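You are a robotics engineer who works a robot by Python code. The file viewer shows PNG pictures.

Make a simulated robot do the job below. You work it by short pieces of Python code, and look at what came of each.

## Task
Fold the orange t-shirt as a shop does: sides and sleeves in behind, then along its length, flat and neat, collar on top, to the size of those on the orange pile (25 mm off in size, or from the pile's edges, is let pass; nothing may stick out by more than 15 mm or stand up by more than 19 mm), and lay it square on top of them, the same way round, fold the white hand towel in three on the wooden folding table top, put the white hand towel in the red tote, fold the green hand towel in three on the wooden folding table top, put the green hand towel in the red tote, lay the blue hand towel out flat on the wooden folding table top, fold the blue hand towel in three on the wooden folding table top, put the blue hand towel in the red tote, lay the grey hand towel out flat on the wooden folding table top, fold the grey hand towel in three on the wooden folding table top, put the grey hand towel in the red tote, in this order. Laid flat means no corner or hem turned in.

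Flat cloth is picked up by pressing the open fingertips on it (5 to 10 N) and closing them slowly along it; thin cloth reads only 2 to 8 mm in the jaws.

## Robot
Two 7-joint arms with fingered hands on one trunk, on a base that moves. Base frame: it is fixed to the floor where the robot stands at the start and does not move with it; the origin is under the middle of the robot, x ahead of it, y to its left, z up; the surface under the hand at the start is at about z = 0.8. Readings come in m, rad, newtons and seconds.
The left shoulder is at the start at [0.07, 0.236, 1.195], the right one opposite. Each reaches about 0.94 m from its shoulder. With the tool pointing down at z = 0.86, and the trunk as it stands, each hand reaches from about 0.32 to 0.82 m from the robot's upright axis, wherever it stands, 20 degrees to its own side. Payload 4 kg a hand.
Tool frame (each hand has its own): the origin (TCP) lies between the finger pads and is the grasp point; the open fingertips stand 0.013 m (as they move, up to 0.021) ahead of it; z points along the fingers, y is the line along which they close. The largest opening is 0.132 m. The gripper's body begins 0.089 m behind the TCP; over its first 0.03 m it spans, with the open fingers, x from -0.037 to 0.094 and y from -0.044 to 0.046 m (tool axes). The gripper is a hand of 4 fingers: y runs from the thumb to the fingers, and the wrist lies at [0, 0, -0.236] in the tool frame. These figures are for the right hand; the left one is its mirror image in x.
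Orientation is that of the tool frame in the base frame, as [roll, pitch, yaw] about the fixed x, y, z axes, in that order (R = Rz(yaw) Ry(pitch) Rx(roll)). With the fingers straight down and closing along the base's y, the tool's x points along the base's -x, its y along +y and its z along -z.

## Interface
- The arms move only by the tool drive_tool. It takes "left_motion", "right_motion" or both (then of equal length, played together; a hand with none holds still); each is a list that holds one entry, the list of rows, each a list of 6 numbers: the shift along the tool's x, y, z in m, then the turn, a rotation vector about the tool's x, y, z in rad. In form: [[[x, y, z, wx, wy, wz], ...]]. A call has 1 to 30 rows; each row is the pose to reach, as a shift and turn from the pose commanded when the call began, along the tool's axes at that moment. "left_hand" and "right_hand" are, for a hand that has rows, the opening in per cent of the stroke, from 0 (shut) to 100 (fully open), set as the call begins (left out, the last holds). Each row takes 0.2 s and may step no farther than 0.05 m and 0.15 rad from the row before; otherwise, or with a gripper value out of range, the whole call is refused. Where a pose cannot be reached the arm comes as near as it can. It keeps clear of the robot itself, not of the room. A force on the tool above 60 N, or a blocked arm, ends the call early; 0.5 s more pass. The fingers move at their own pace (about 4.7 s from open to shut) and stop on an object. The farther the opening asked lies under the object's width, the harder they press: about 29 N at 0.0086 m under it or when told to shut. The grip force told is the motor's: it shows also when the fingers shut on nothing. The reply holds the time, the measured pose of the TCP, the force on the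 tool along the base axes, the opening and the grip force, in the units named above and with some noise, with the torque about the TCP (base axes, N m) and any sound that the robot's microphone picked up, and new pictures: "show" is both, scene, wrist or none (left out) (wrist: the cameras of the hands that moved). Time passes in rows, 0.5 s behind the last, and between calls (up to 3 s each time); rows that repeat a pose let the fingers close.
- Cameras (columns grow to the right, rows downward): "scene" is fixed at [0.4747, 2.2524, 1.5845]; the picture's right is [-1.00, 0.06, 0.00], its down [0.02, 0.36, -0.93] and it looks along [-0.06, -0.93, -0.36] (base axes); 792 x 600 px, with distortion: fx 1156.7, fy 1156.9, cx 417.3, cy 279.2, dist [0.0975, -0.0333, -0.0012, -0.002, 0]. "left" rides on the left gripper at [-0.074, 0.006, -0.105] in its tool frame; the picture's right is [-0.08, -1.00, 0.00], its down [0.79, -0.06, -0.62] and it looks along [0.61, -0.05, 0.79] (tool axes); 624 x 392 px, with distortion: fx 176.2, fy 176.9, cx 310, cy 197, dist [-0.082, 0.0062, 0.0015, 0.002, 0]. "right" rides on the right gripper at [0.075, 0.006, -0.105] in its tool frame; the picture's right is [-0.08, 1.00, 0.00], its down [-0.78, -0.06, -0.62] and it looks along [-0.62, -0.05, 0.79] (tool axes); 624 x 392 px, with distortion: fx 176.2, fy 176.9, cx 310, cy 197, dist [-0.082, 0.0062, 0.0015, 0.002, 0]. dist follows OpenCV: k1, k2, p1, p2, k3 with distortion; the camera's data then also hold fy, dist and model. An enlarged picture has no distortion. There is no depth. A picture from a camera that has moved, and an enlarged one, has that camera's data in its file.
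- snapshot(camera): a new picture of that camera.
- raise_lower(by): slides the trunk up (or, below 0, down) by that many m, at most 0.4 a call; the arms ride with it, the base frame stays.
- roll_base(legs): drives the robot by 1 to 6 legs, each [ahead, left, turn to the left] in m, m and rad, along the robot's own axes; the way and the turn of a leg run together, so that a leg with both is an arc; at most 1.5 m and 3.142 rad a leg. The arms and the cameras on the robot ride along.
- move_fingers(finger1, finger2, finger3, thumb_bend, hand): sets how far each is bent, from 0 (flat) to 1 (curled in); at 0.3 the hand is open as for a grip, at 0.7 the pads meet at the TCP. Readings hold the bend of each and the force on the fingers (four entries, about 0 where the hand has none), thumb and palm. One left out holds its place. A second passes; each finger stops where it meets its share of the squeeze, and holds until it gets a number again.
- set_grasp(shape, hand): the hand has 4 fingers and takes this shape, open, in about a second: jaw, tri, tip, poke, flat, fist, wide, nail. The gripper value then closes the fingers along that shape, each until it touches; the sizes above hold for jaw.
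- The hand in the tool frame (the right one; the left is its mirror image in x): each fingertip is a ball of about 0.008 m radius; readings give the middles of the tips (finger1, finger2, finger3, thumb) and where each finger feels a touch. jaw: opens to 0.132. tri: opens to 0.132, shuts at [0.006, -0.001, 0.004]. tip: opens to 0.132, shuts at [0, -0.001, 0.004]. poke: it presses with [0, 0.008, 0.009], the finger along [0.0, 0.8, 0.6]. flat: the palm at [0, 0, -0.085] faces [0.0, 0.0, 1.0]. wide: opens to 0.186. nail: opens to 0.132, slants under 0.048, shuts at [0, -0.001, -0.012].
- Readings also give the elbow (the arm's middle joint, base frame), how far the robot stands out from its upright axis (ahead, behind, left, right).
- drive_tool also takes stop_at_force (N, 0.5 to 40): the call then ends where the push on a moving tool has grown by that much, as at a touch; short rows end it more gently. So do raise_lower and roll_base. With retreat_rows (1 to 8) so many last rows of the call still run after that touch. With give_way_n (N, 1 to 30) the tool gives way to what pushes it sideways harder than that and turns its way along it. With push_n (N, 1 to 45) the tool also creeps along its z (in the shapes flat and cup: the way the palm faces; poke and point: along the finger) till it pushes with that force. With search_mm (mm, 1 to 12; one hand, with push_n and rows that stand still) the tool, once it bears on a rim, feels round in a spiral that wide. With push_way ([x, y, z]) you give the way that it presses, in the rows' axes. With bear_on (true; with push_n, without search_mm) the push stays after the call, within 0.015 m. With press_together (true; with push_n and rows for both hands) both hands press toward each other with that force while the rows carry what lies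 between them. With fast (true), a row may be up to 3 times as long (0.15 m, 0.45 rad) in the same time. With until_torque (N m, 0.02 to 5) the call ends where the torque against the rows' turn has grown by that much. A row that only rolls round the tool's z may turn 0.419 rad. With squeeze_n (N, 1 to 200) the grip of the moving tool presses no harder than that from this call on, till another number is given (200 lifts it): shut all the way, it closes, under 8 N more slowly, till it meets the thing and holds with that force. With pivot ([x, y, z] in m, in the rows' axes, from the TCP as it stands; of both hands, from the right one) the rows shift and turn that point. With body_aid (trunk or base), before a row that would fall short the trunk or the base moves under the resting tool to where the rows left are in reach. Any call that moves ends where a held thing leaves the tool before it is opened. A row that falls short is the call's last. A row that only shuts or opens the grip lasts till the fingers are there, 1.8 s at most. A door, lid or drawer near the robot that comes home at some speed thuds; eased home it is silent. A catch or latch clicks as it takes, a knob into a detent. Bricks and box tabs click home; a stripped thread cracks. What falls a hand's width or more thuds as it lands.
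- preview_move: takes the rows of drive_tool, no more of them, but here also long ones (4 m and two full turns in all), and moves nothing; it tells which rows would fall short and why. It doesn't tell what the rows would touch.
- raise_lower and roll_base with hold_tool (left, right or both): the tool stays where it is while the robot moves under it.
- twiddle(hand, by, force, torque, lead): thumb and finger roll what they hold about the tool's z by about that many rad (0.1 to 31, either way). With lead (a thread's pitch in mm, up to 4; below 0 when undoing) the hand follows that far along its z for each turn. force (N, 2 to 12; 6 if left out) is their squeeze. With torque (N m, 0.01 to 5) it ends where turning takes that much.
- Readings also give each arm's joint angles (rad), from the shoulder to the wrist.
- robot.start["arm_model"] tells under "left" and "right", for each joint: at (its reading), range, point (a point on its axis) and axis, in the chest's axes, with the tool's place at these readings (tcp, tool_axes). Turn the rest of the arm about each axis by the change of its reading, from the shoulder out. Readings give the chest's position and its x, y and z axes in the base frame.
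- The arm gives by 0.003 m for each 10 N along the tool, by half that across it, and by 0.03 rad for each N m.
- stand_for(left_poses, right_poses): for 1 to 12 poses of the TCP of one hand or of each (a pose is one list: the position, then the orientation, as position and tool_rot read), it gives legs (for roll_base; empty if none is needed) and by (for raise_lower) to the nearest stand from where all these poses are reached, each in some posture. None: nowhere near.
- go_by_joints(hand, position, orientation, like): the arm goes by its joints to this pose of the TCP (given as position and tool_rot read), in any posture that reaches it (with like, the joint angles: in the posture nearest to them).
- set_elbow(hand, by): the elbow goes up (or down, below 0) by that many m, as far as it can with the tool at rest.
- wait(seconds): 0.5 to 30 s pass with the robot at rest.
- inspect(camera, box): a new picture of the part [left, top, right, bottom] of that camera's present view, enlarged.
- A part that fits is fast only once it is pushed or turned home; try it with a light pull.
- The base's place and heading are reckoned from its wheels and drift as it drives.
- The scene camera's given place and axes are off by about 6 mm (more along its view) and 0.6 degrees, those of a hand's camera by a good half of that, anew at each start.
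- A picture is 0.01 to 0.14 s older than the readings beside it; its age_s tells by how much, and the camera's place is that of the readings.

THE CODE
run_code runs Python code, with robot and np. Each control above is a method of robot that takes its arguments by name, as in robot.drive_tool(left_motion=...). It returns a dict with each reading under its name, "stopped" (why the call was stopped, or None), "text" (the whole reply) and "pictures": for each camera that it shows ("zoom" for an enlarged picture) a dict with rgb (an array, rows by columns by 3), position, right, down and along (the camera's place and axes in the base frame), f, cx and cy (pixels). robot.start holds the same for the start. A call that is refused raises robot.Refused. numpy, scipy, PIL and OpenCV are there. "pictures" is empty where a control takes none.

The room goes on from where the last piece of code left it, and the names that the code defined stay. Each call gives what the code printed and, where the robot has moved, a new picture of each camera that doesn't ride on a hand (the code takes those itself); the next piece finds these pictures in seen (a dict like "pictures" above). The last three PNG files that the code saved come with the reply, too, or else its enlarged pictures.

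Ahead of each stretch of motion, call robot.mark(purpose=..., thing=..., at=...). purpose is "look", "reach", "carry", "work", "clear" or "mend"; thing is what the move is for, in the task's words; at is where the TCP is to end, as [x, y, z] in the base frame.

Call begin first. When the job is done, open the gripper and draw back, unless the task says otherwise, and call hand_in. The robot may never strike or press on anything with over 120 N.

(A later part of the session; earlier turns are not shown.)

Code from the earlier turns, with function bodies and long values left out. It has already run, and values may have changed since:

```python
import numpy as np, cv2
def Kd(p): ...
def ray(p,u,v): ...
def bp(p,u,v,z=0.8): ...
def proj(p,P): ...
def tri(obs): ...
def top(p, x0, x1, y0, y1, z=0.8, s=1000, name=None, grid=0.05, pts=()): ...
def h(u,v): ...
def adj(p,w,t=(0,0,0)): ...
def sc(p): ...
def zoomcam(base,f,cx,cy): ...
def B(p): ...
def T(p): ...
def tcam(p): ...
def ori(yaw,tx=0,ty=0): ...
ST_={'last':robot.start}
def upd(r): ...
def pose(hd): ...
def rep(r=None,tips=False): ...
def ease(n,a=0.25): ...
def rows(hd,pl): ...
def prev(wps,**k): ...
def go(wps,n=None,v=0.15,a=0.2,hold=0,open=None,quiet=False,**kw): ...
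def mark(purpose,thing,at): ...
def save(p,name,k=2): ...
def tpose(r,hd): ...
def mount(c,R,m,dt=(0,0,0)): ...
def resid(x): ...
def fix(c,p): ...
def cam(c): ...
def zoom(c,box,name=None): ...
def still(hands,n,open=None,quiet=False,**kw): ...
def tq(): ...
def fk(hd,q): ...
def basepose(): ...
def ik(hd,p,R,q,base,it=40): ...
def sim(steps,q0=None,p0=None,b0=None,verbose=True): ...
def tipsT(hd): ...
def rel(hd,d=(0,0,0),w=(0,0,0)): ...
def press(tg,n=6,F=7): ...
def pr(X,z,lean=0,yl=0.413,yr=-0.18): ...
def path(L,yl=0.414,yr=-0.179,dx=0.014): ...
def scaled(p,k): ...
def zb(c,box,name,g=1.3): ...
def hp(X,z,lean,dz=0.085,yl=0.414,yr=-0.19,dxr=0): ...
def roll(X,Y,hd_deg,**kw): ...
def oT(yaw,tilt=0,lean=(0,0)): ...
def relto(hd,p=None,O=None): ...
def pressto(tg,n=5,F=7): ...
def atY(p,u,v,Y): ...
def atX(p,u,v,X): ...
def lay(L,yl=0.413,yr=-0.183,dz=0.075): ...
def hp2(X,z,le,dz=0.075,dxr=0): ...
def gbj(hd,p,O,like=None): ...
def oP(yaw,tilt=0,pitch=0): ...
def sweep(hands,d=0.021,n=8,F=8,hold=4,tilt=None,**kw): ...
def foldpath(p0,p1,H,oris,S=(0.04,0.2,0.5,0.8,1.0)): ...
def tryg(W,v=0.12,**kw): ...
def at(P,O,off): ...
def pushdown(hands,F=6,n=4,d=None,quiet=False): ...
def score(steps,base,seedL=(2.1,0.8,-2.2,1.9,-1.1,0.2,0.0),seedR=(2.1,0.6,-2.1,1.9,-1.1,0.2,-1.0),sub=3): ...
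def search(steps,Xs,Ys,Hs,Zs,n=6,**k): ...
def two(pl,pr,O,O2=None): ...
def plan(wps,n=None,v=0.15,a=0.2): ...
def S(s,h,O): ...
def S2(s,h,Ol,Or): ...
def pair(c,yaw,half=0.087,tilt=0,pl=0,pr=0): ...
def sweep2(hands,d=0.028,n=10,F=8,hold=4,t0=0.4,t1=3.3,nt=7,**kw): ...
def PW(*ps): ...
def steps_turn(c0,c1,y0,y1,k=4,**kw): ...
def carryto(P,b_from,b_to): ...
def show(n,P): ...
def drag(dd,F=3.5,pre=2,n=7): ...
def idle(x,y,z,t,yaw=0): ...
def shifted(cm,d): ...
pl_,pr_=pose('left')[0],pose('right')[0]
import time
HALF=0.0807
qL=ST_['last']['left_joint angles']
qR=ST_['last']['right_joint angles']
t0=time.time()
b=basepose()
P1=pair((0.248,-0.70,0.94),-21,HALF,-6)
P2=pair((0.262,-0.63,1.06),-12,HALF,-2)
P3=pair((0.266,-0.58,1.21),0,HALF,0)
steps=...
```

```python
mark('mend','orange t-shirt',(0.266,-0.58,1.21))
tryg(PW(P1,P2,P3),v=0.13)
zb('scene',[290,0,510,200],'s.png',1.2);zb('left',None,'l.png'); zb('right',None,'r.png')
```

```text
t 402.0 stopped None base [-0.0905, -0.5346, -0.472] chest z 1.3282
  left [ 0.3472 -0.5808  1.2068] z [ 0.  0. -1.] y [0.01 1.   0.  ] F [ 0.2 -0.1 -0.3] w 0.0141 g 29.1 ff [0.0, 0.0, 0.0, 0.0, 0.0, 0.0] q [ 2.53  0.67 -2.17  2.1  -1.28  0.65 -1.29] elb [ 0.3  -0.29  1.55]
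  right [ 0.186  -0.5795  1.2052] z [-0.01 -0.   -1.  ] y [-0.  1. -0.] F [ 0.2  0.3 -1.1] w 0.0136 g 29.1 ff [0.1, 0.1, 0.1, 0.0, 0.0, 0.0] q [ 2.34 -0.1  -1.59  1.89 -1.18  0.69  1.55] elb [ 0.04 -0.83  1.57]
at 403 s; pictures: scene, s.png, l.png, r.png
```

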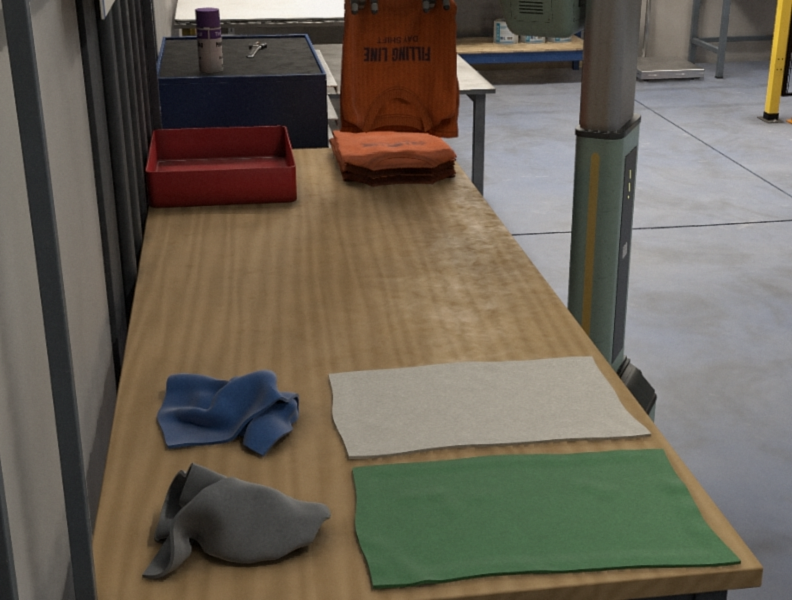

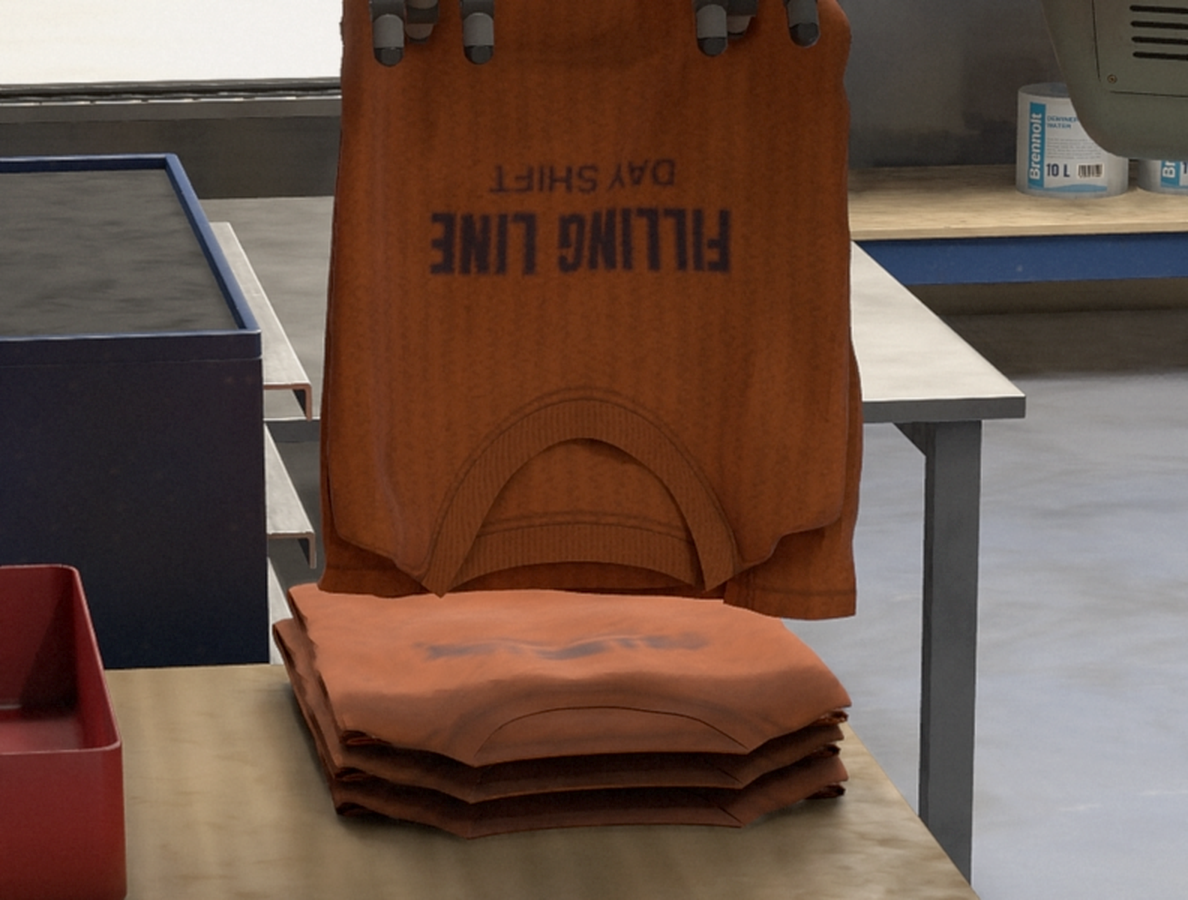

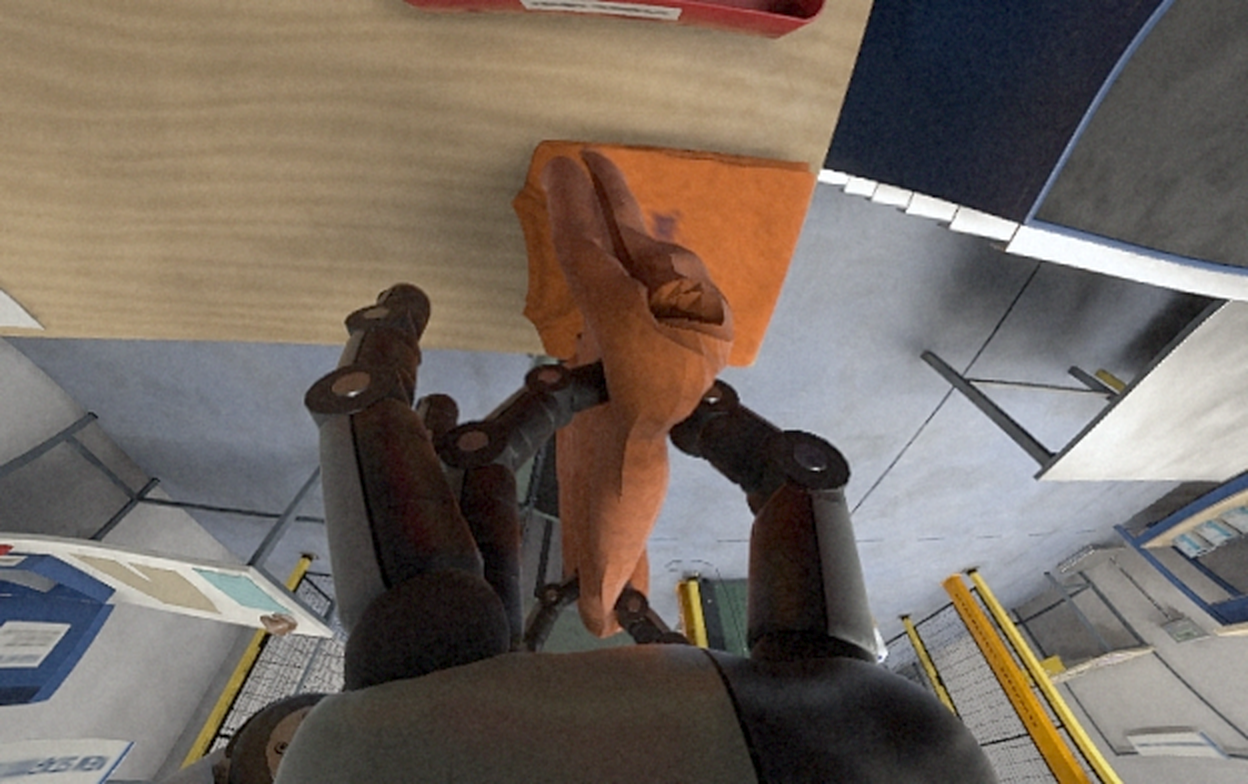

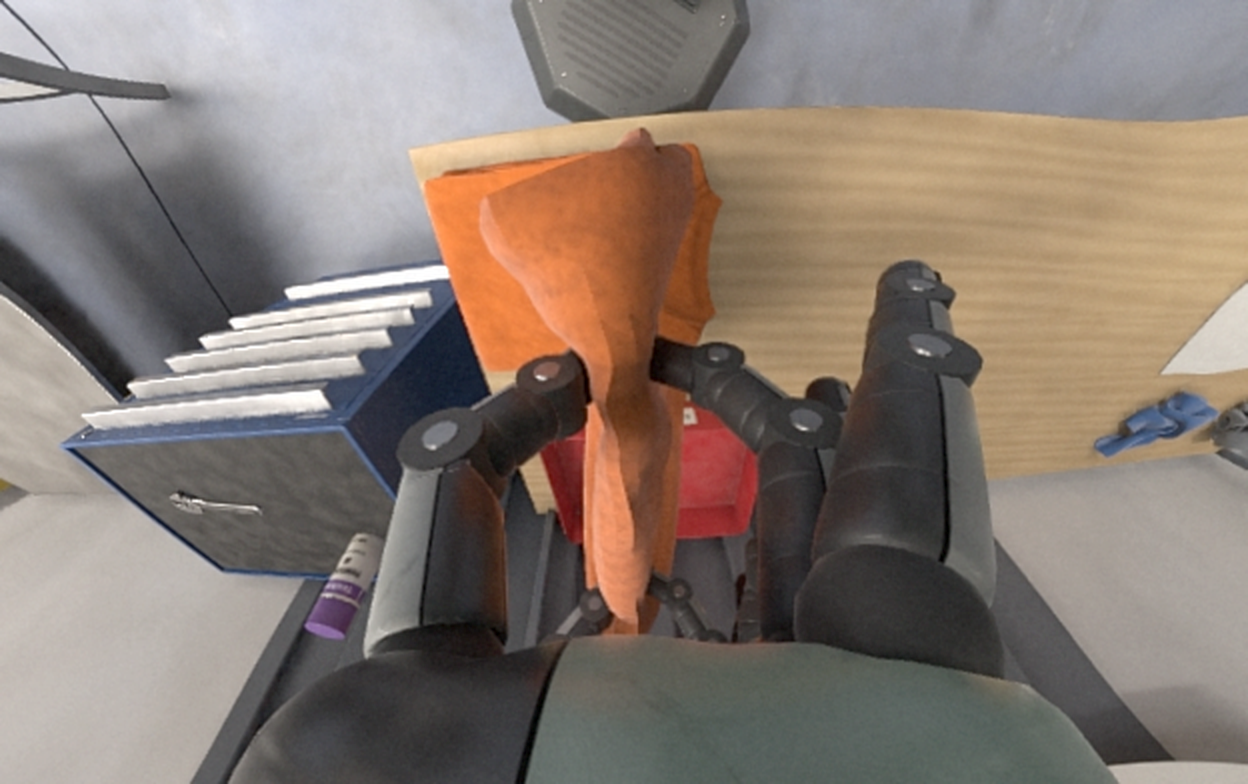

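```python
s=zb('scene',[290,0,510,200],'s.png',1.2)
Ys=-0.555
for nm,(u,v),dy in (('fingerL1',(388,52),0.083),('fingerL3',(479,50),0.083),('fingerR1',(712,40),0.083),('fingerR3',(803,33),0.083),('top far',(342,50),0),('top near',(848,50),0),('mid far',(330,280),0),('mid near',(850,280),0),('sh far',(335,530),0.01),('sh near',(840,520),0.01),('bulge far',(320,460),-0.01),('bulge near',(861,440),-0.01),('hem near',(857,614),-0.01),('hem far',(318,585),-0.01),('tipF',(442,595),0.01),('tipN',(708,590),0.01)):
    print(nm,atY(s,u,v,Ys+dy).round(3))
for nm,(u,v),z in (('pile tipF',(474,766),0.852),('pile tipN',(748,754),0.852),('pile shF',(342,733),0.857),('pile shN',(850,707),0.857),('pile foldF',(290,587),0.86)):
    print(nm,bp(s,u,v,z).round(3))
print(tipsT('left').round(3),tipsT('right').round(3))
l=zb('left',[235,55,425,195],'l.png');r=zb('right',[190,55,380,195],'r.png')
```

```text
fingerL1 [ 0.384 -0.472  1.208]
fingerL3 [ 0.338 -0.472  1.208]
fingerR1 [ 0.219 -0.472  1.211]
fingerR3 [ 0.172 -0.472  1.213]
top far [ 0.399 -0.555  1.197]
top near [ 0.132 -0.555  1.193]
mid far [ 0.407 -0.555  1.079]
mid near [ 0.129 -0.555  1.072]
sh far [ 0.408 -0.545  0.947]
sh near [ 0.134 -0.545  0.944]
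bulge far [ 0.414 -0.565  0.981]
bulge near [ 0.119 -0.565  0.983]
hem near [ 0.12  -0.565  0.887]
hem far [ 0.416 -0.565  0.913]
tipF [ 0.351 -0.545  0.91 ]
tipN [ 0.206 -0.545  0.908]
pile tipF [ 0.351 -0.41   0.852]
pile tipN [ 0.207 -0.413  0.852]
pile shF [ 0.414 -0.466  0.857]
pile shN [ 0.14  -0.48   0.857]
pile foldF [ 0.412 -0.782  0.86 ]
[[ 0.371 -0.503  1.203]
 [ 0.347 -0.571  1.205]
 [ 0.324 -0.504  1.203]
 [ 0.347 -0.593  1.205]] [[ 0.163 -0.49   1.206]
 [ 0.186 -0.566  1.202]
 [ 0.209 -0.502  1.201]
 [ 0.186 -0.59   1.203]]
at 403 s; pictures: s.png, l.png, r.png
```

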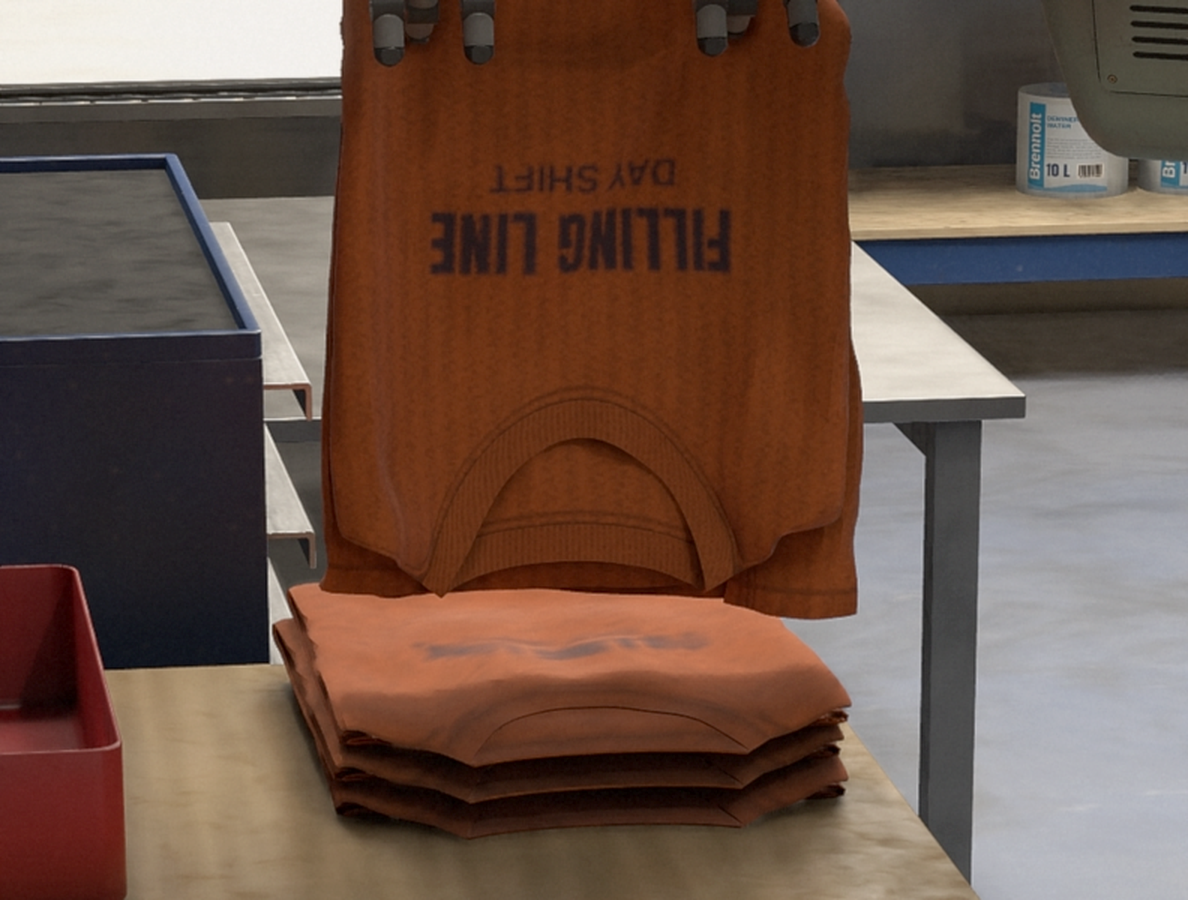

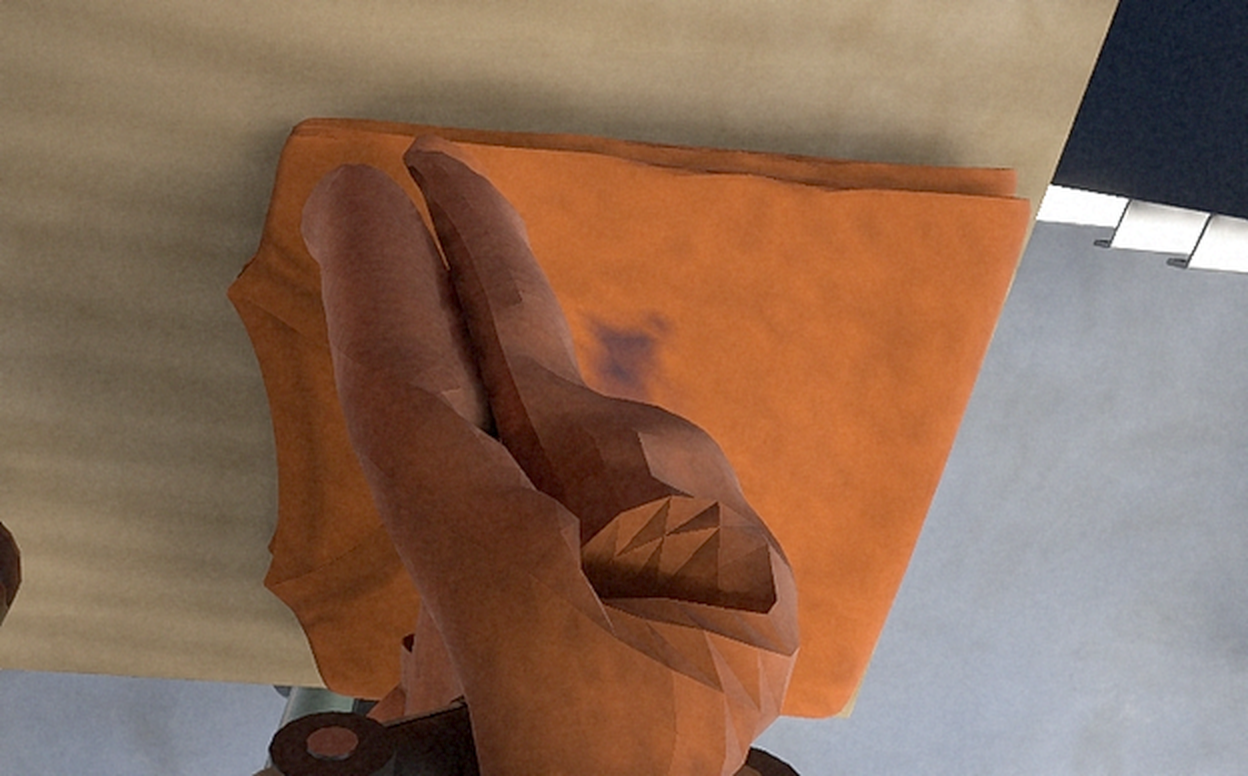

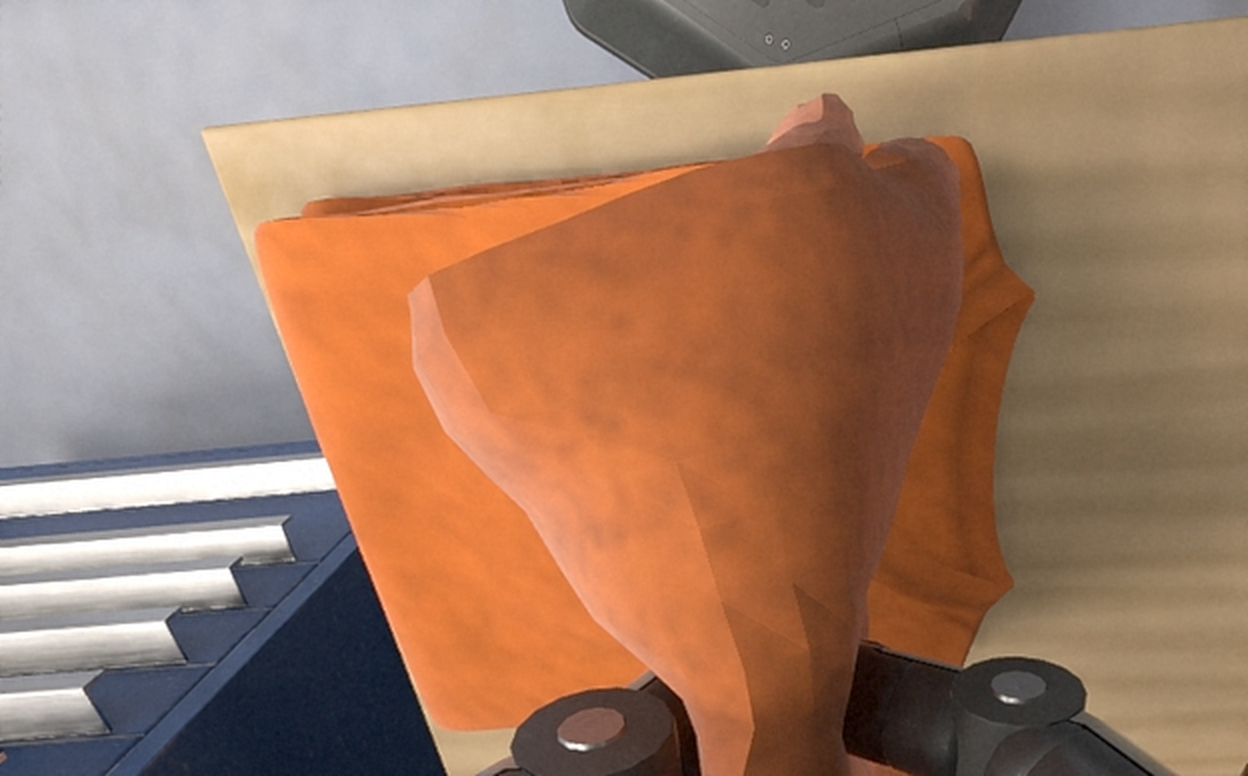

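```python
print(ST_['last']['text'][-1800:])
r=zb('right',[220,0,420,125],'r.png')
b=basepose()
b1=[b[0]+0.007,b[1]+0.145,b[2],b[3]]
Xc=0.273
for b2 in ([-0.14,-0.60,-40,1.33],[-0.14,-0.62,-45,1.33],[-0.17,-0.62,-45,1.33],[-0.14,-0.56,-45,1.33]):
    print()
    sim([(b1,pair((Xc,-0.435,1.206),0,HALF)),(None,pair((Xc,-0.45,1.165),0,HALF)),(None,pair((Xc,-0.53,1.095),0,HALF)),(None,pair((Xc,-0.60,1.04),0,HALF,-5)),(b2,{}),(None,pair((Xc,-0.70,0.965),0,HALF,-22)),(None,pair((Xc,-0.758,0.895),0,HALF,-35)),(None,pair((Xc,-0.83,0.905),0,HALF,-20))])
```

```text
time: 402.0
left_position: [0.3989, -0.5466, 1.2068]
left_tool_rot: [3.138, 0.0, -3.055]
left_force: [0.2, -0.1, -0.3]
left_ft_torque: [0.03, 0.04, -0.04]
left_width: 0.0141
left_grip_force: 29.1
left_shape: tip
left_bend: [0.27, 0.71, 0.27, 0.67]
left_finger forces: [0.0, 0.0, 0.0, 0.0, 0.0, 0.0]
left_fingertips: [[-0.0235, 0.0777, 0.0038], [-0.0002, 0.0094, 0.0016], [0.0231, 0.0767, 0.0042], [0.0004, -0.0123, 0.0019]]
left_joint angles: [2.531, 0.674, -2.166, 2.098, -1.278, 0.648, -1.288]
left_elbow: [0.328, -0.2608, 1.5539]
right_position: [0.2382, -0.5601, 1.2052]
right_tool_rot: [-3.14, -0.009, -3.049]
right_force: [0.2, 0.3, -1.1]
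right_ft_torque: [-0.05, 0.01, -0.07]
right_width: 0.0136
right_grip_force: 29.1
right_shape: tip
right_bend: [0.15, 0.69, 0.26, 0.68]
right_finger forces: [0.1, 0.1, 0.1, 0.0, 0.0, 0.0]
right_fingertips: [[0.0226, 0.0893, -0.0009], [-0.0004, 0.0133, 0.0033], [-0.0234, 0.0776, 0.004], [0.0001, -0.0105, 0.0019]]
right_joint angles: [2.34, -0.098, -1.592, 1.887, -1.183, 0.689, 1.552]
right_elbow: [0.114, -0.828, 1.5661]
left joints allow a turn about the tool's z of: [1.745, -4.189]
right joints allow a turn about the tool's z of: [1.396, -4.887]
trunk travel left (down, up): [-0.808, 0.132]
robot x, y, heading: [-0.0905, -0.5346, -0.472]
stands out: [0.53, 0.29, 0.52, 0.3]
chest position: [-0.0865, -0.5329, 1.3282]
chest axes: [[0.8915, -0.453, -0.0029], [0.453, 0.8915, -0.0013], [0.0031, -0.0001, 1.0]]

base [ -0.13  -0.38 -32.29   1.33] gap 0.13 | l err 0.000 q [2.6, 0.7, -2.2, 2.1, -1.2, 0.7, -1.3] elb [0.3, -0.15, 1.56] | r err 0.000 q [2.4, -0.1, -1.6, 1.9, -1.1, 0.7, 1.6] elb [0.03, -0.68, 1.58]
base [ -0.13  -0.38 -32.29   1.33] gap 0.13 | l err 0.000 q [2.5, 0.6, -2.2, 2.1, -1.2, 0.6, -1.2] elb [0.32, -0.17, 1.55] | r err 0.000 q [2.3, -0.1, -1.7, 1.9, -1.0, 0.6, 1.6] elb [0.04, -0.69, 1.57]
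base [ -0.13  -0.38 -32.29   1.33] gap 0.14 | l err 0.000 q [2.2, 0.4, -2.2, 1.9, -1.1, 0.4, -1.2] elb [0.34, -0.26, 1.51] | r err 0.000 q [2.2, 0.0, -1.9, 2.1, -1.0, 0.4, 1.5] elb [0.05, -0.75, 1.54]
base [ -0.13  -0.38 -32.29   1.33] gap 0.14 | l err 0.000 q [2.1, 0.2, -2.2, 1.6, -1.1, 0.5, -1.2] elb [0.33, -0.36, 1.47] | r err 0.000 q [2.1, 0.2, -2.1, 2.1, -0.9, 0.3, 1.3] elb [0.03, -0.82, 1.5]
base [ -0.14  -0.6  -40.     1.33] gap 0.15 | l err 0.000 q [2.3, 1.0, -2.4, 2.3, -1.3, 0.2, -1.3] elb [0.37, -0.36, 1.46] | r err 0.005 q [1.8, -0.4, -1.6, 1.7, -1.3, 0.2, 1.4] elb [0.1, -0.9, 1.39]
base [ -0.14  -0.6  -40.     1.33] gap 0.14 | l err 0.000 q [1.9, 0.4, -2.3, 1.8, -1.3, 0.3, -1.2] elb [0.38, -0.58, 1.42] | r err 0.000 q [1.6, 0.1, -1.8, 1.9, -1.0, 0.1, 1.1] elb [0.03, -1.04, 1.33]
base [ -0.14  -0.6  -40.     1.33] gap 0.13 | l err 0.000 q [1.6, -0.0, -2.5, 1.2, -1.4, 0.6, -1.4] elb [0.31, -0.71, 1.33] | r err 0.000 q [1.4, 0.3, -1.9, 1.7, -0.8, 0.3, 0.7] elb [-0.02, -1.09, 1.27]
base [ -0.14  -0.6  -40.     1.33] gap 0.13 | l err 0.000 q [1.7, 0.0, -2.3, 1.3, -1.2, 0.5, -1.3] elb [0.32, -0.69, 1.36] | r err 0.000 q [1.6, 0.3, -2.0, 1.7, -0.9, 0.2, 0.8] elb [-0.02, -1.09, 1.31]

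base [ -0.13  -0.38 -32.29   1.33] gap 0.13 | l err 0.000 q [2.6, 0.7, -2.2, 2.1, -1.2, 0.7, -1.3] elb [0.3, -0.15, 1.56] | r err 0.000 q [2.4, -0.1, -1.6, 1.9, -1.1, 0.7, 1.6] elb [0.03, -0.68, 1.58]
base [ -0.13  -0.38 -32.29   1.33] gap 0.13 | l err 0.000 q [2.5, 0.6, -2.2, 2.1, -1.2, 0.6, -1.2] elb [0.32, -0.17, 1.55] | r err 0.000 q [2.3, -0.1, -1.7, 1.9, -1.0, 0.6, 1.6] elb [0.04, -0.69, 1.57]
base [ -0.13  -0.38 -32.29   1.33] gap 0.14 | l err 0.000 q [2.2, 0.4, -2.2, 1.9, -1.1, 0.4, -1.2] elb [0.34, -0.26, 1.51] | r err 0.000 q [2.2, 0.0, -1.9, 2.1, -1.0, 0.4, 1.5] elb [0.05, -0.75, 1.54]
base [ -0.13  -0.38 -32.29   1.33] gap 0.14 | l err 0.000 q [2.1, 0.2, -2.2, 1.6, -1.1, 0.5, -1.2] elb [0.33, -0.36, 1.47] | r err 0.000 q [2.1, 0.2, -2.1, 2.1, -0.9, 0.3, 1.3] elb [0.03, -0.82, 1.5]
base [ -0.14  -0.62 -45.     1.33] gap 0.15 | l err 0.000 q [2.4, 1.2, -2.5, 2.4, -1.4, 0.1, -1.3] elb [0.38, -0.35, 1.42] | r err 0.054 q [1.9, -0.4, -1.7, 1.8, -1.2, 0.3, 1.4] elb [0.06, -0.94, 1.42]
base [ -0.14  -0.62 -45.     1.33] gap 0.15 | l err 0.000 q [1.9, 0.6, -2.3, 1.9, -1.3, 0.3, -1.1] elb [0.4, -0.59, 1.42] | r err 0.033 q [1.5, -0.1, -1.7, 1.8, -1.1, 0.1, 1.0] elb [0.02, -1.04, 1.3]
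base [ -0.14  -0.62 -45.     1.33] gap 0.14 | l err 0.000 q [1.7, 0.2, -2.4, 1.4, -1.3, 0.5, -1.3] elb [0.34, -0.72, 1.35] | r err 0.000 q [1.3, 0.1, -1.8, 1.6, -0.9, 0.2, 0.7] elb [-0.04, -1.09, 1.24]
base [ -0.14  -0.62 -45.     1.33] gap 0.14 | l err 0.000 q [1.7, 0.2, -2.3, 1.5, -1.2, 0.4, -1.2] elb [0.36, -0.7, 1.37] | r err 0.000 q [1.5, 0.1, -1.9, 1.7, -1.0, 0.1, 0.7] elb [-0.03, -1.09, 1.29]

base [ -0.13  -0.38 -32.29   1.33] gap 0.13 | l err 0.000 q [2.6, 0.7, -2.2, 2.1, -1.2, 0.7, -1.3] elb [0.3, -0.15, 1.56] | r err 0.000 q [2.4, -0.1, -1.6, 1.9, -1.1, 0.7, 1.6] elb [0.03, -0.68, 1.58]
base [ -0.13  -0.38 -32.29   1.33] gap 0.13 | l err 0.000 q [2.5, 0.6, -2.2, 2.1, -1.2, 0.6, -1.2] elb [0.32, -0.17, 1.55] | r err 0.000 q [2.3, -0.1, -1.7, 1.9, -1.0, 0.6, 1.6] elb [0.04, -0.69, 1.57]
base [ -0.13  -0.38 -32.29   1.33] gap 0.14 | l err 0.000 q [2.2, 0.4, -2.2, 1.9, -1.1, 0.4, -1.2] elb [0.34, -0.26, 1.51] | r err 0.000 q [2.2, 0.0, -1.9, 2.1, -1.0, 0.4, 1.5] elb [0.05, -0.75, 1.54]
base [ -0.13  -0.38 -32.29   1.33] gap 0.14 | l err 0.000 q [2.1, 0.2, -2.2, 1.6, -1.1, 0.5, -1.2] elb [0.33, -0.36, 1.47] | r err 0.000 q [2.1, 0.2, -2.1, 2.1, -0.9, 0.3, 1.3] elb [0.03, -0.82, 1.5]
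base [ -0.17  -0.62 -45.     1.33] gap 0.15 | l err 0.000 q [2.4, 1.2, -2.5, 2.3, -1.4, 0.1, -1.4] elb [0.35, -0.35, 1.41] | r err 0.068 q [1.7, -0.4, -1.6, 1.6, -1.4, 0.2, 1.2] elb [0.04, -0.94, 1.36]
base [ -0.17  -0.62 -45.     1.33] gap 0.15 | l err 0.000 q [1.9, 0.6, -2.4, 1.9, -1.3, 0.3, -1.2] elb [0.37, -0.58, 1.42] | r err 0.048 q [1.5, -0.1, -1.7, 1.6, -1.1, 0.1, 1.0] elb [0.0, -1.02, 1.3]
base [ -0.17  -0.62 -45.     1.33] gap 0.14 | l err 0.000 q [1.7, 0.2, -2.5, 1.3, -1.4, 0.5, -1.4] elb [0.32, -0.72, 1.34] | r err 0.000 q [1.3, 0.1, -1.8, 1.5, -0.9, 0.3, 0.7] elb [-0.05, -1.07, 1.24]
base [ -0.17  -0.62 -45.     1.33] gap 0.14 | l err 0.000 q [1.7, 0.3, -2.3, 1.4, -1.2, 0.4, -1.3] elb [0.33, -0.7, 1.36] | r err 0.000 q [1.5, 0.1, -1.9, 1.5, -1.0, 0.2, 0.7] elb [-0.04, -1.08, 1.29]

base [ -0.13  -0.38 -32.29   1.33] gap 0.13 | l err 0.000 q [2.6, 0.7, -2.2, 2.1, -1.2, 0.7, -1.3] elb [0.3, -0.15, 1.56] | r err 0.000 q [2.4, -0.1, -1.6, 1.9, -1.1, 0.7, 1.6] elb [0.03, -0.68, 1.58]
base [ -0.13  -0.38 -32.29   1.33] gap 0.13 | l err 0.000 q [2.5, 0.6, -2.2, 2.1, -1.2, 0.6, -1.2] elb [0.32, -0.17, 1.55] | r err 0.000 q [2.3, -0.1, -1.7, 1.9, -1.0, 0.6, 1.6] elb [0.04, -0.69, 1.57]
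base [ -0.13  -0.38 -32.29   1.33] gap 0.14 | l err 0.000 q [2.2, 0.4, -2.2, 1.9, -1.1, 0.4, -1.2] elb [0.34, -0.26, 1.51] | r err 0.000 q [2.2, 0.0, -1.9, 2.1, -1.0, 0.4, 1.5] elb [0.05, -0.75, 1.54]
base [ -0.13  -0.38 -32.29   1.33] gap 0.14 | l err 0.000 q [2.1, 0.2, -2.2, 1.6, -1.1, 0.5, -1.2] elb [0.33, -0.36, 1.47] | r err 0.000 q [2.1, 0.2, -2.1, 2.1, -0.9, 0.3, 1.3] elb [0.03, -0.82, 1.5]
base [ -0.14  -0.56 -45.     1.33] gap 0.15 | l err 0.000 q [2.3, 1.0, -2.4, 2.3, -1.3, 0.2, -1.2] elb [0.39, -0.36, 1.45] | r err 0.000 q [1.8, -0.4, -1.7, 1.7, -1.2, 0.2, 1.3] elb [0.06, -0.88, 1.41]
base [ -0.14  -0.56 -45.     1.33] gap 0.15 | l err 0.000 q [1.9, 0.4, -2.3, 1.8, -1.3, 0.4, -1.2] elb [0.38, -0.58, 1.42] | r err 0.000 q [1.6, 0.0, -1.9, 1.8, -0.9, 0.2, 1.0] elb [-0.0, -1.01, 1.35]
base [ -0.14  -0.56 -45.     1.33] gap 0.13 | l err 0.000 q [1.6, -0.0, -2.5, 1.1, -1.4, 0.6, -1.4] elb [0.3, -0.71, 1.33] | r err 0.000 q [1.5, 0.2, -2.0, 1.6, -0.8, 0.4, 0.7] elb [-0.04, -1.05, 1.28]
base [ -0.14  -0.56 -45.     1.33] gap 0.13 | l err 0.000 q [1.7, 0.1, -2.3, 1.2, -1.2, 0.5, -1.3] elb [0.32, -0.69, 1.35] | r err 0.000 q [1.6, 0.2, -2.0, 1.6, -0.9, 0.3, 0.7] elb [-0.04, -1.05, 1.33]
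at 403 s; pictures: r.png
```

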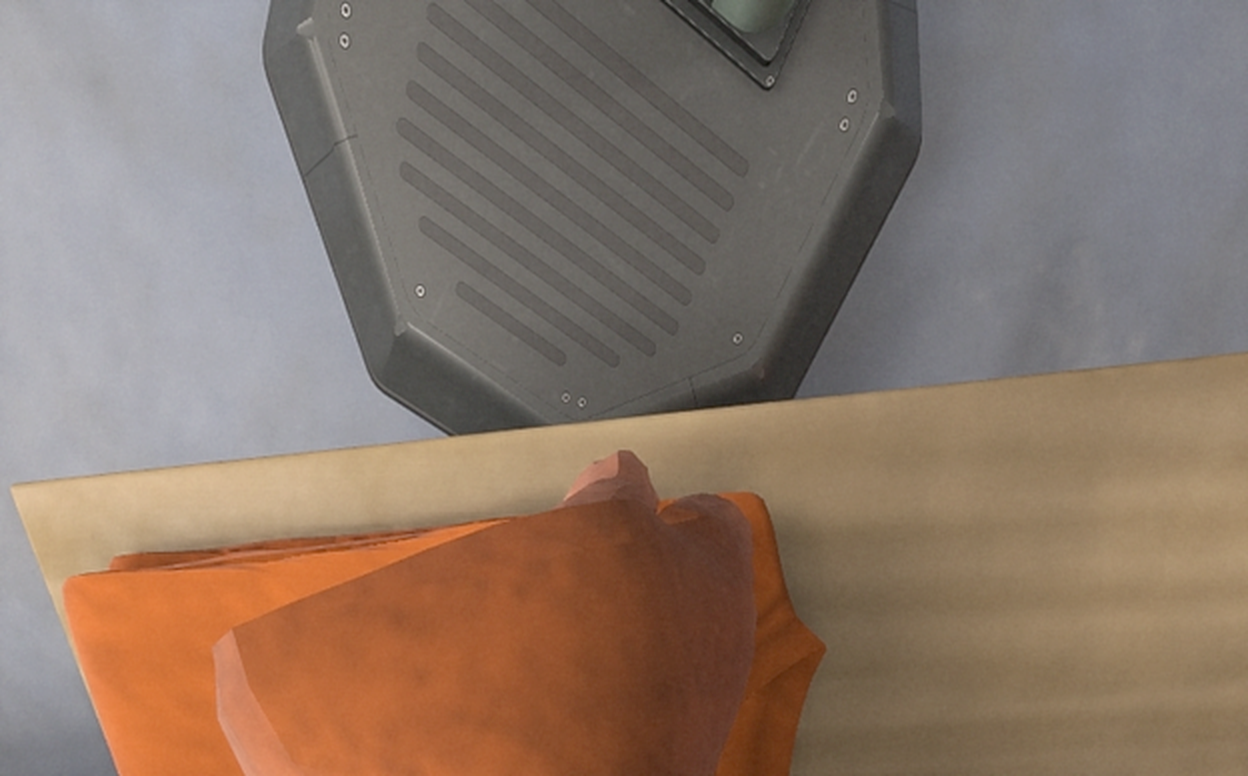

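```python
mark('mend','orange t-shirt',(0.273,-0.435,1.206))
roll(b1[0],b1[1],b1[2])
s=zb('scene',[290,0,510,200],'s.png',1.2)
l=zb('left',[275,55,465,195],'l.png');r=zb('right',[150,55,340,195],'r.png')
```

```text
t 405.0 stopped None base [-0.0984, -0.3849, -0.469] chest z 1.3282
  left [ 0.3557 -0.4319  1.2065] z [ 0.  0. -1.] y [0.01 1.   0.  ] F [ 0.4 -0.2 -0.4] w 0.0141 g 29.6 ff [0.1, 0.0, 0.0, 0.1, 0.0, 0.0] q [ 2.53  0.67 -2.17  2.1  -1.28  0.65 -1.29] elb [ 0.31 -0.14  1.55]
  right [ 0.1935 -0.4313  1.2055] z [-0.01 -0.   -1.  ] y [-0.  1. -0.] F [ 0.2  0.7 -1.5] w 0.0136 g 28.5 ff [0.1, 0.2, 0.0, 0.0, 0.1, 0.1] q [ 2.34 -0.09 -1.59  1.89 -1.18  0.69  1.55] elb [ 0.05 -0.69  1.57]
base now [ -0.133  -0.374 -32.122   1.328]
at 408 s; pictures: scene, s.png, l.png, r.png
```

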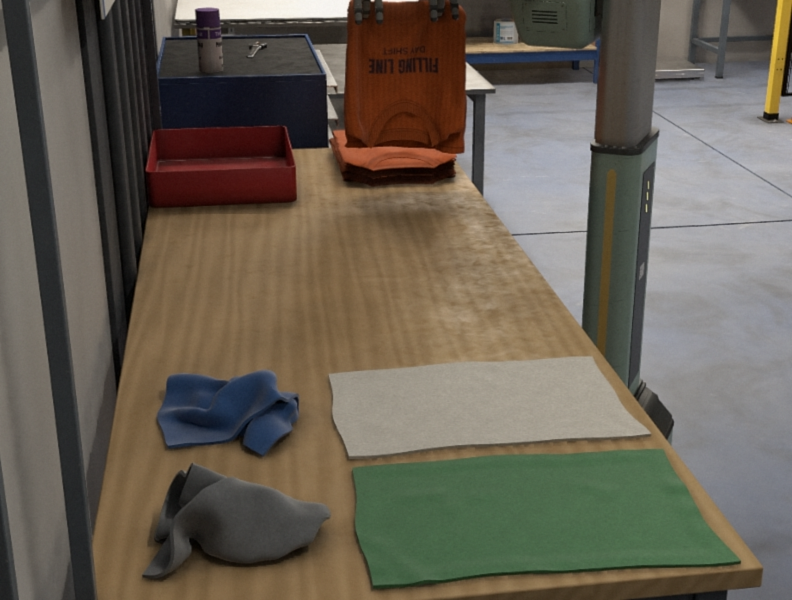

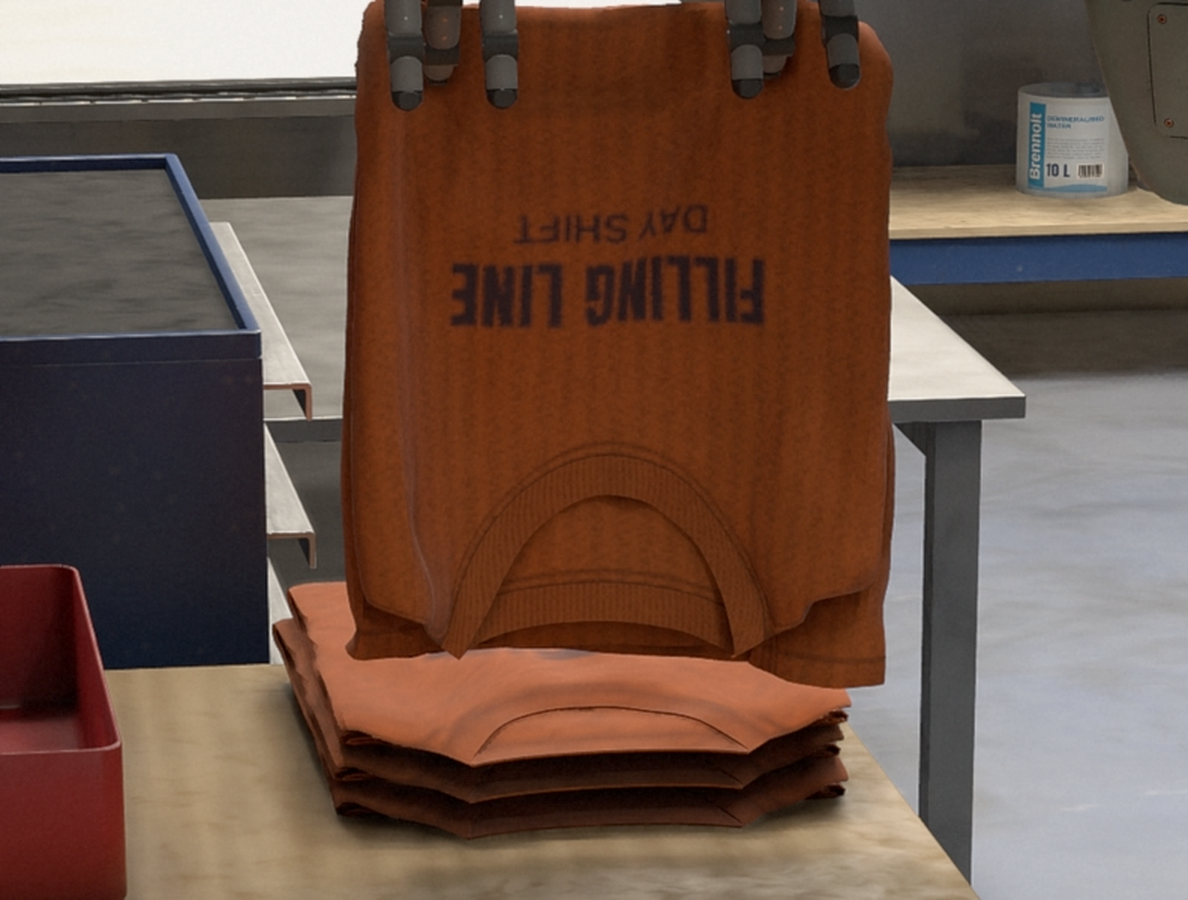

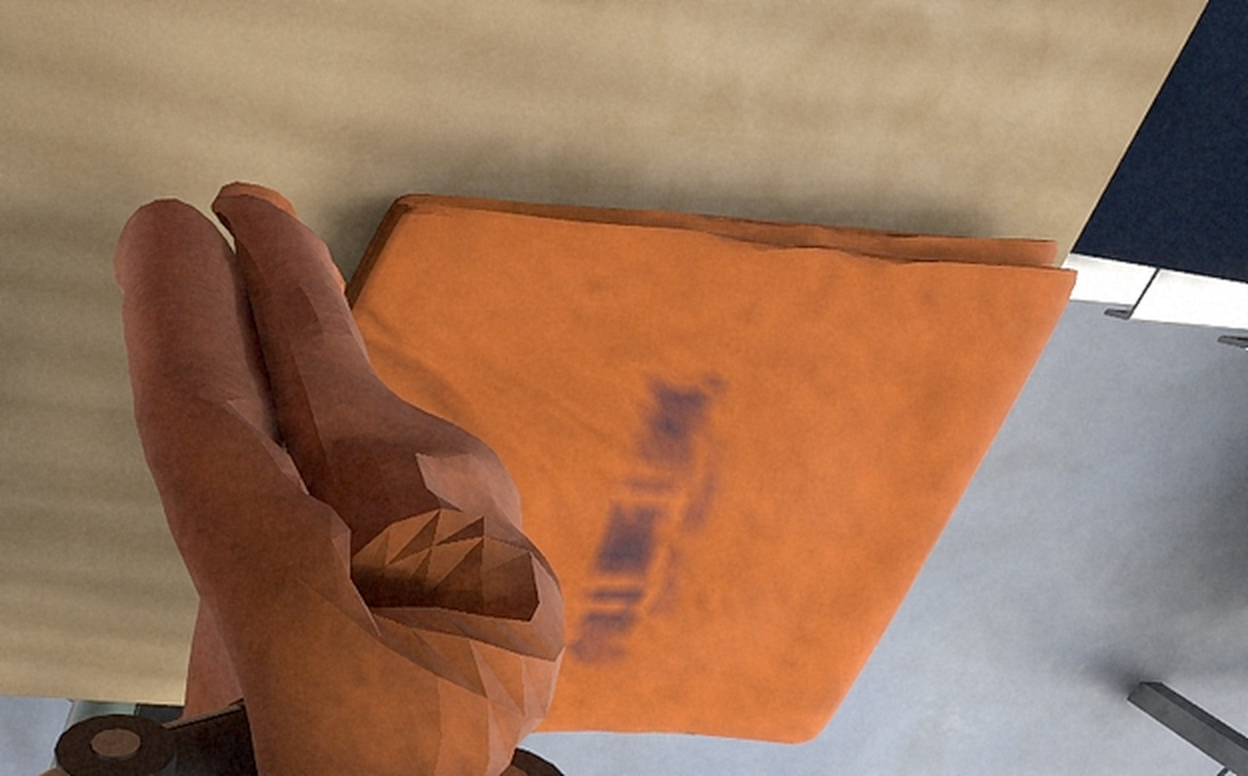

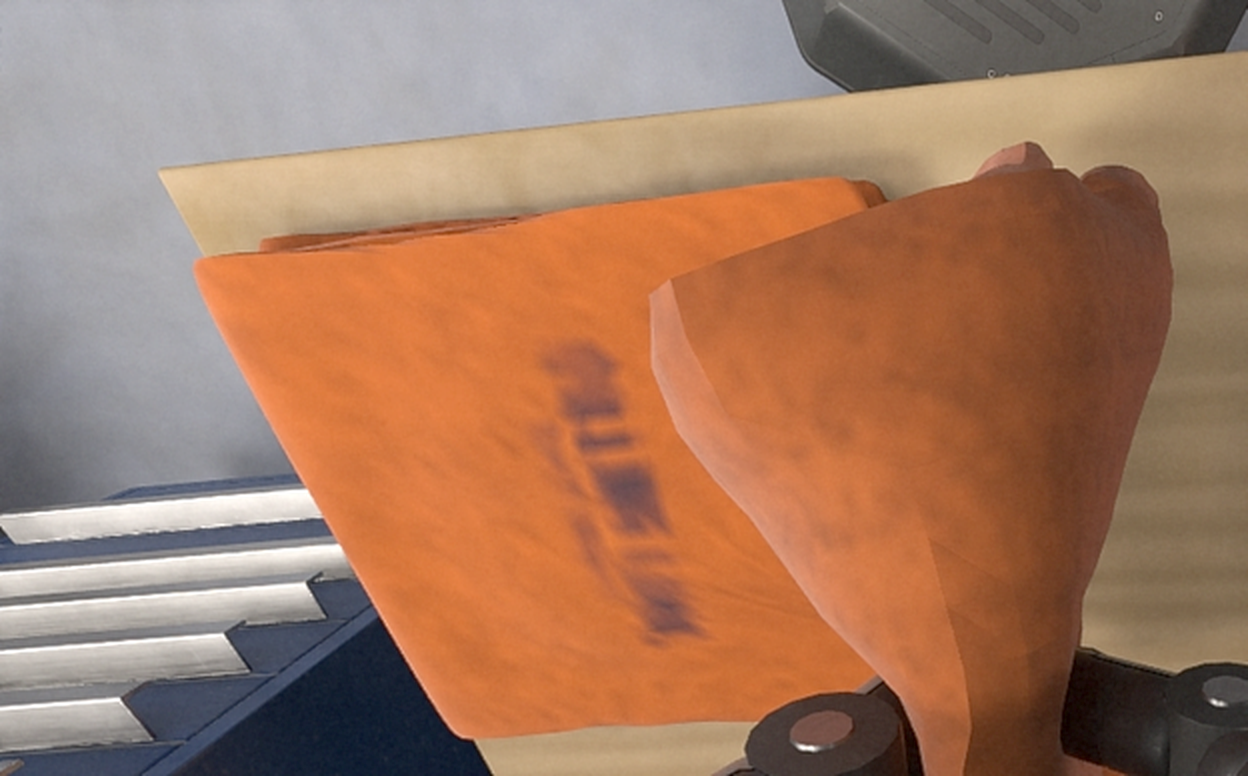

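```python
print('foldF',tri([(l,1075,271),(r,460,738)]))
print('foldN',tri([(l,808,741),(r,196,262)]))
for nm,p,u,v in (('foldF',l,1075,271),('foldN',l,808,741),('shF',l,405,208),('foldN',r,196,262),('foldF',r,460,738),('shN',r,848,179)): print(nm,bp(p,u,v,0.858).round(3))
Ys=-0.405
for nm,(u,v),dy in (('fingerL1',(406,95),0.083),('fingerL3',(502,93),0.083),('fingerR1',(747,83),0.083),('fingerR3',(844,74),0.083),('top far',(357,90),0),('top near',(892,90),0),('mid far',(349,330),0),('mid near',(889,330),0),('sh far',(363,600),0.01),('sh near',(877,580),0.01),('bulge far',(342,520),-0.01),('bulge near',(894,470),-0.01),('hem near',(885,684),-0.01),('hem far',(348,655),-0.01),('tipF',(459,658),0.01),('tipN',(735,657),0.01)):
    print(nm,atY(s,u,v,Ys+dy).round(3))
```

```text
foldF (array([ 0.40487414, -0.7963459 ,  0.86126712]), [np.float64(0.005800298628022866), np.float64(0.005800298628022927)])
foldN (array([ 0.14100983, -0.79162503,  0.86391913]), [np.float64(0.005630181115225297), np.float64(0.005630181115225245)])
foldF [ 0.405 -0.792  0.858]
foldN [ 0.14  -0.789  0.858]
shF [ 0.405 -0.479  0.858]
foldN [ 0.141 -0.804  0.858]
foldF [ 0.409 -0.807  0.858]
shN [ 0.134 -0.495  0.858]
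fingerL1 [ 0.392 -0.322  1.208]
fingerL3 [ 0.346 -0.322  1.208]
fingerR1 [ 0.227 -0.322  1.211]
fingerR3 [ 0.179 -0.322  1.214]
top far [ 0.407 -0.405  1.199]
top near [ 0.139 -0.405  1.194]
mid far [ 0.413 -0.405  1.081]
mid near [ 0.138 -0.405  1.074]
sh far [ 0.409 -0.395  0.945]
sh near [ 0.144 -0.395  0.947]
bulge far [ 0.417 -0.415  0.982]
bulge near [ 0.132 -0.415  0.999]
hem near [ 0.134 -0.415  0.886]
hem far [ 0.415 -0.415  0.912]
tipF [ 0.36  -0.395  0.913]
tipN [ 0.217 -0.395  0.909]
at 408 s; pictures: none, as the robot has not moved
```

```python
Xc=0.276
mark('mend','orange t-shirt',(Xc,-0.595,1.04))
tryg(PW(pair((Xc,-0.44,1.172),0,HALF),pair((Xc,-0.52,1.098),0,HALF,-2),pair((Xc,-0.595,1.04),0,HALF,-6)),v=0.11)
s=zb('scene',[315,45,475,198],'s.png',1.1);l=zb('left',None,'l.png');r=zb('right',None,'r.png')
```

```text
t 411.8 stopped None base [-0.0984, -0.3852, -0.469] chest z 1.3282
  left [ 0.3573 -0.5955  1.0409] z [-0.    0.1  -0.99] y [0.   0.99 0.1 ] F [0.2 0.1 0.4] w 0.0141 g 29.3 ff [0.1, 0.0, 0.0, 0.1, 0.0, 0.1] q [ 2.05  0.16 -2.2   1.63 -1.1   0.48 -1.18] elb [ 0.34 -0.36  1.47]
  right [ 0.1951 -0.5952  1.0395] z [ 0.    0.1  -0.99] y [0.01 0.99 0.1 ] F [ 0.6  0.7 -0.1] w 0.0134 g 29.4 ff [0.0, 0.0, 0.0, 0.1, 0.0, 0.0] q [ 2.02  0.28 -1.99  2.11 -1.01  0.26  1.26] elb [ 0.03 -0.84  1.47]
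at 412 s; pictures: scene, s.png, l.png, r.png
```

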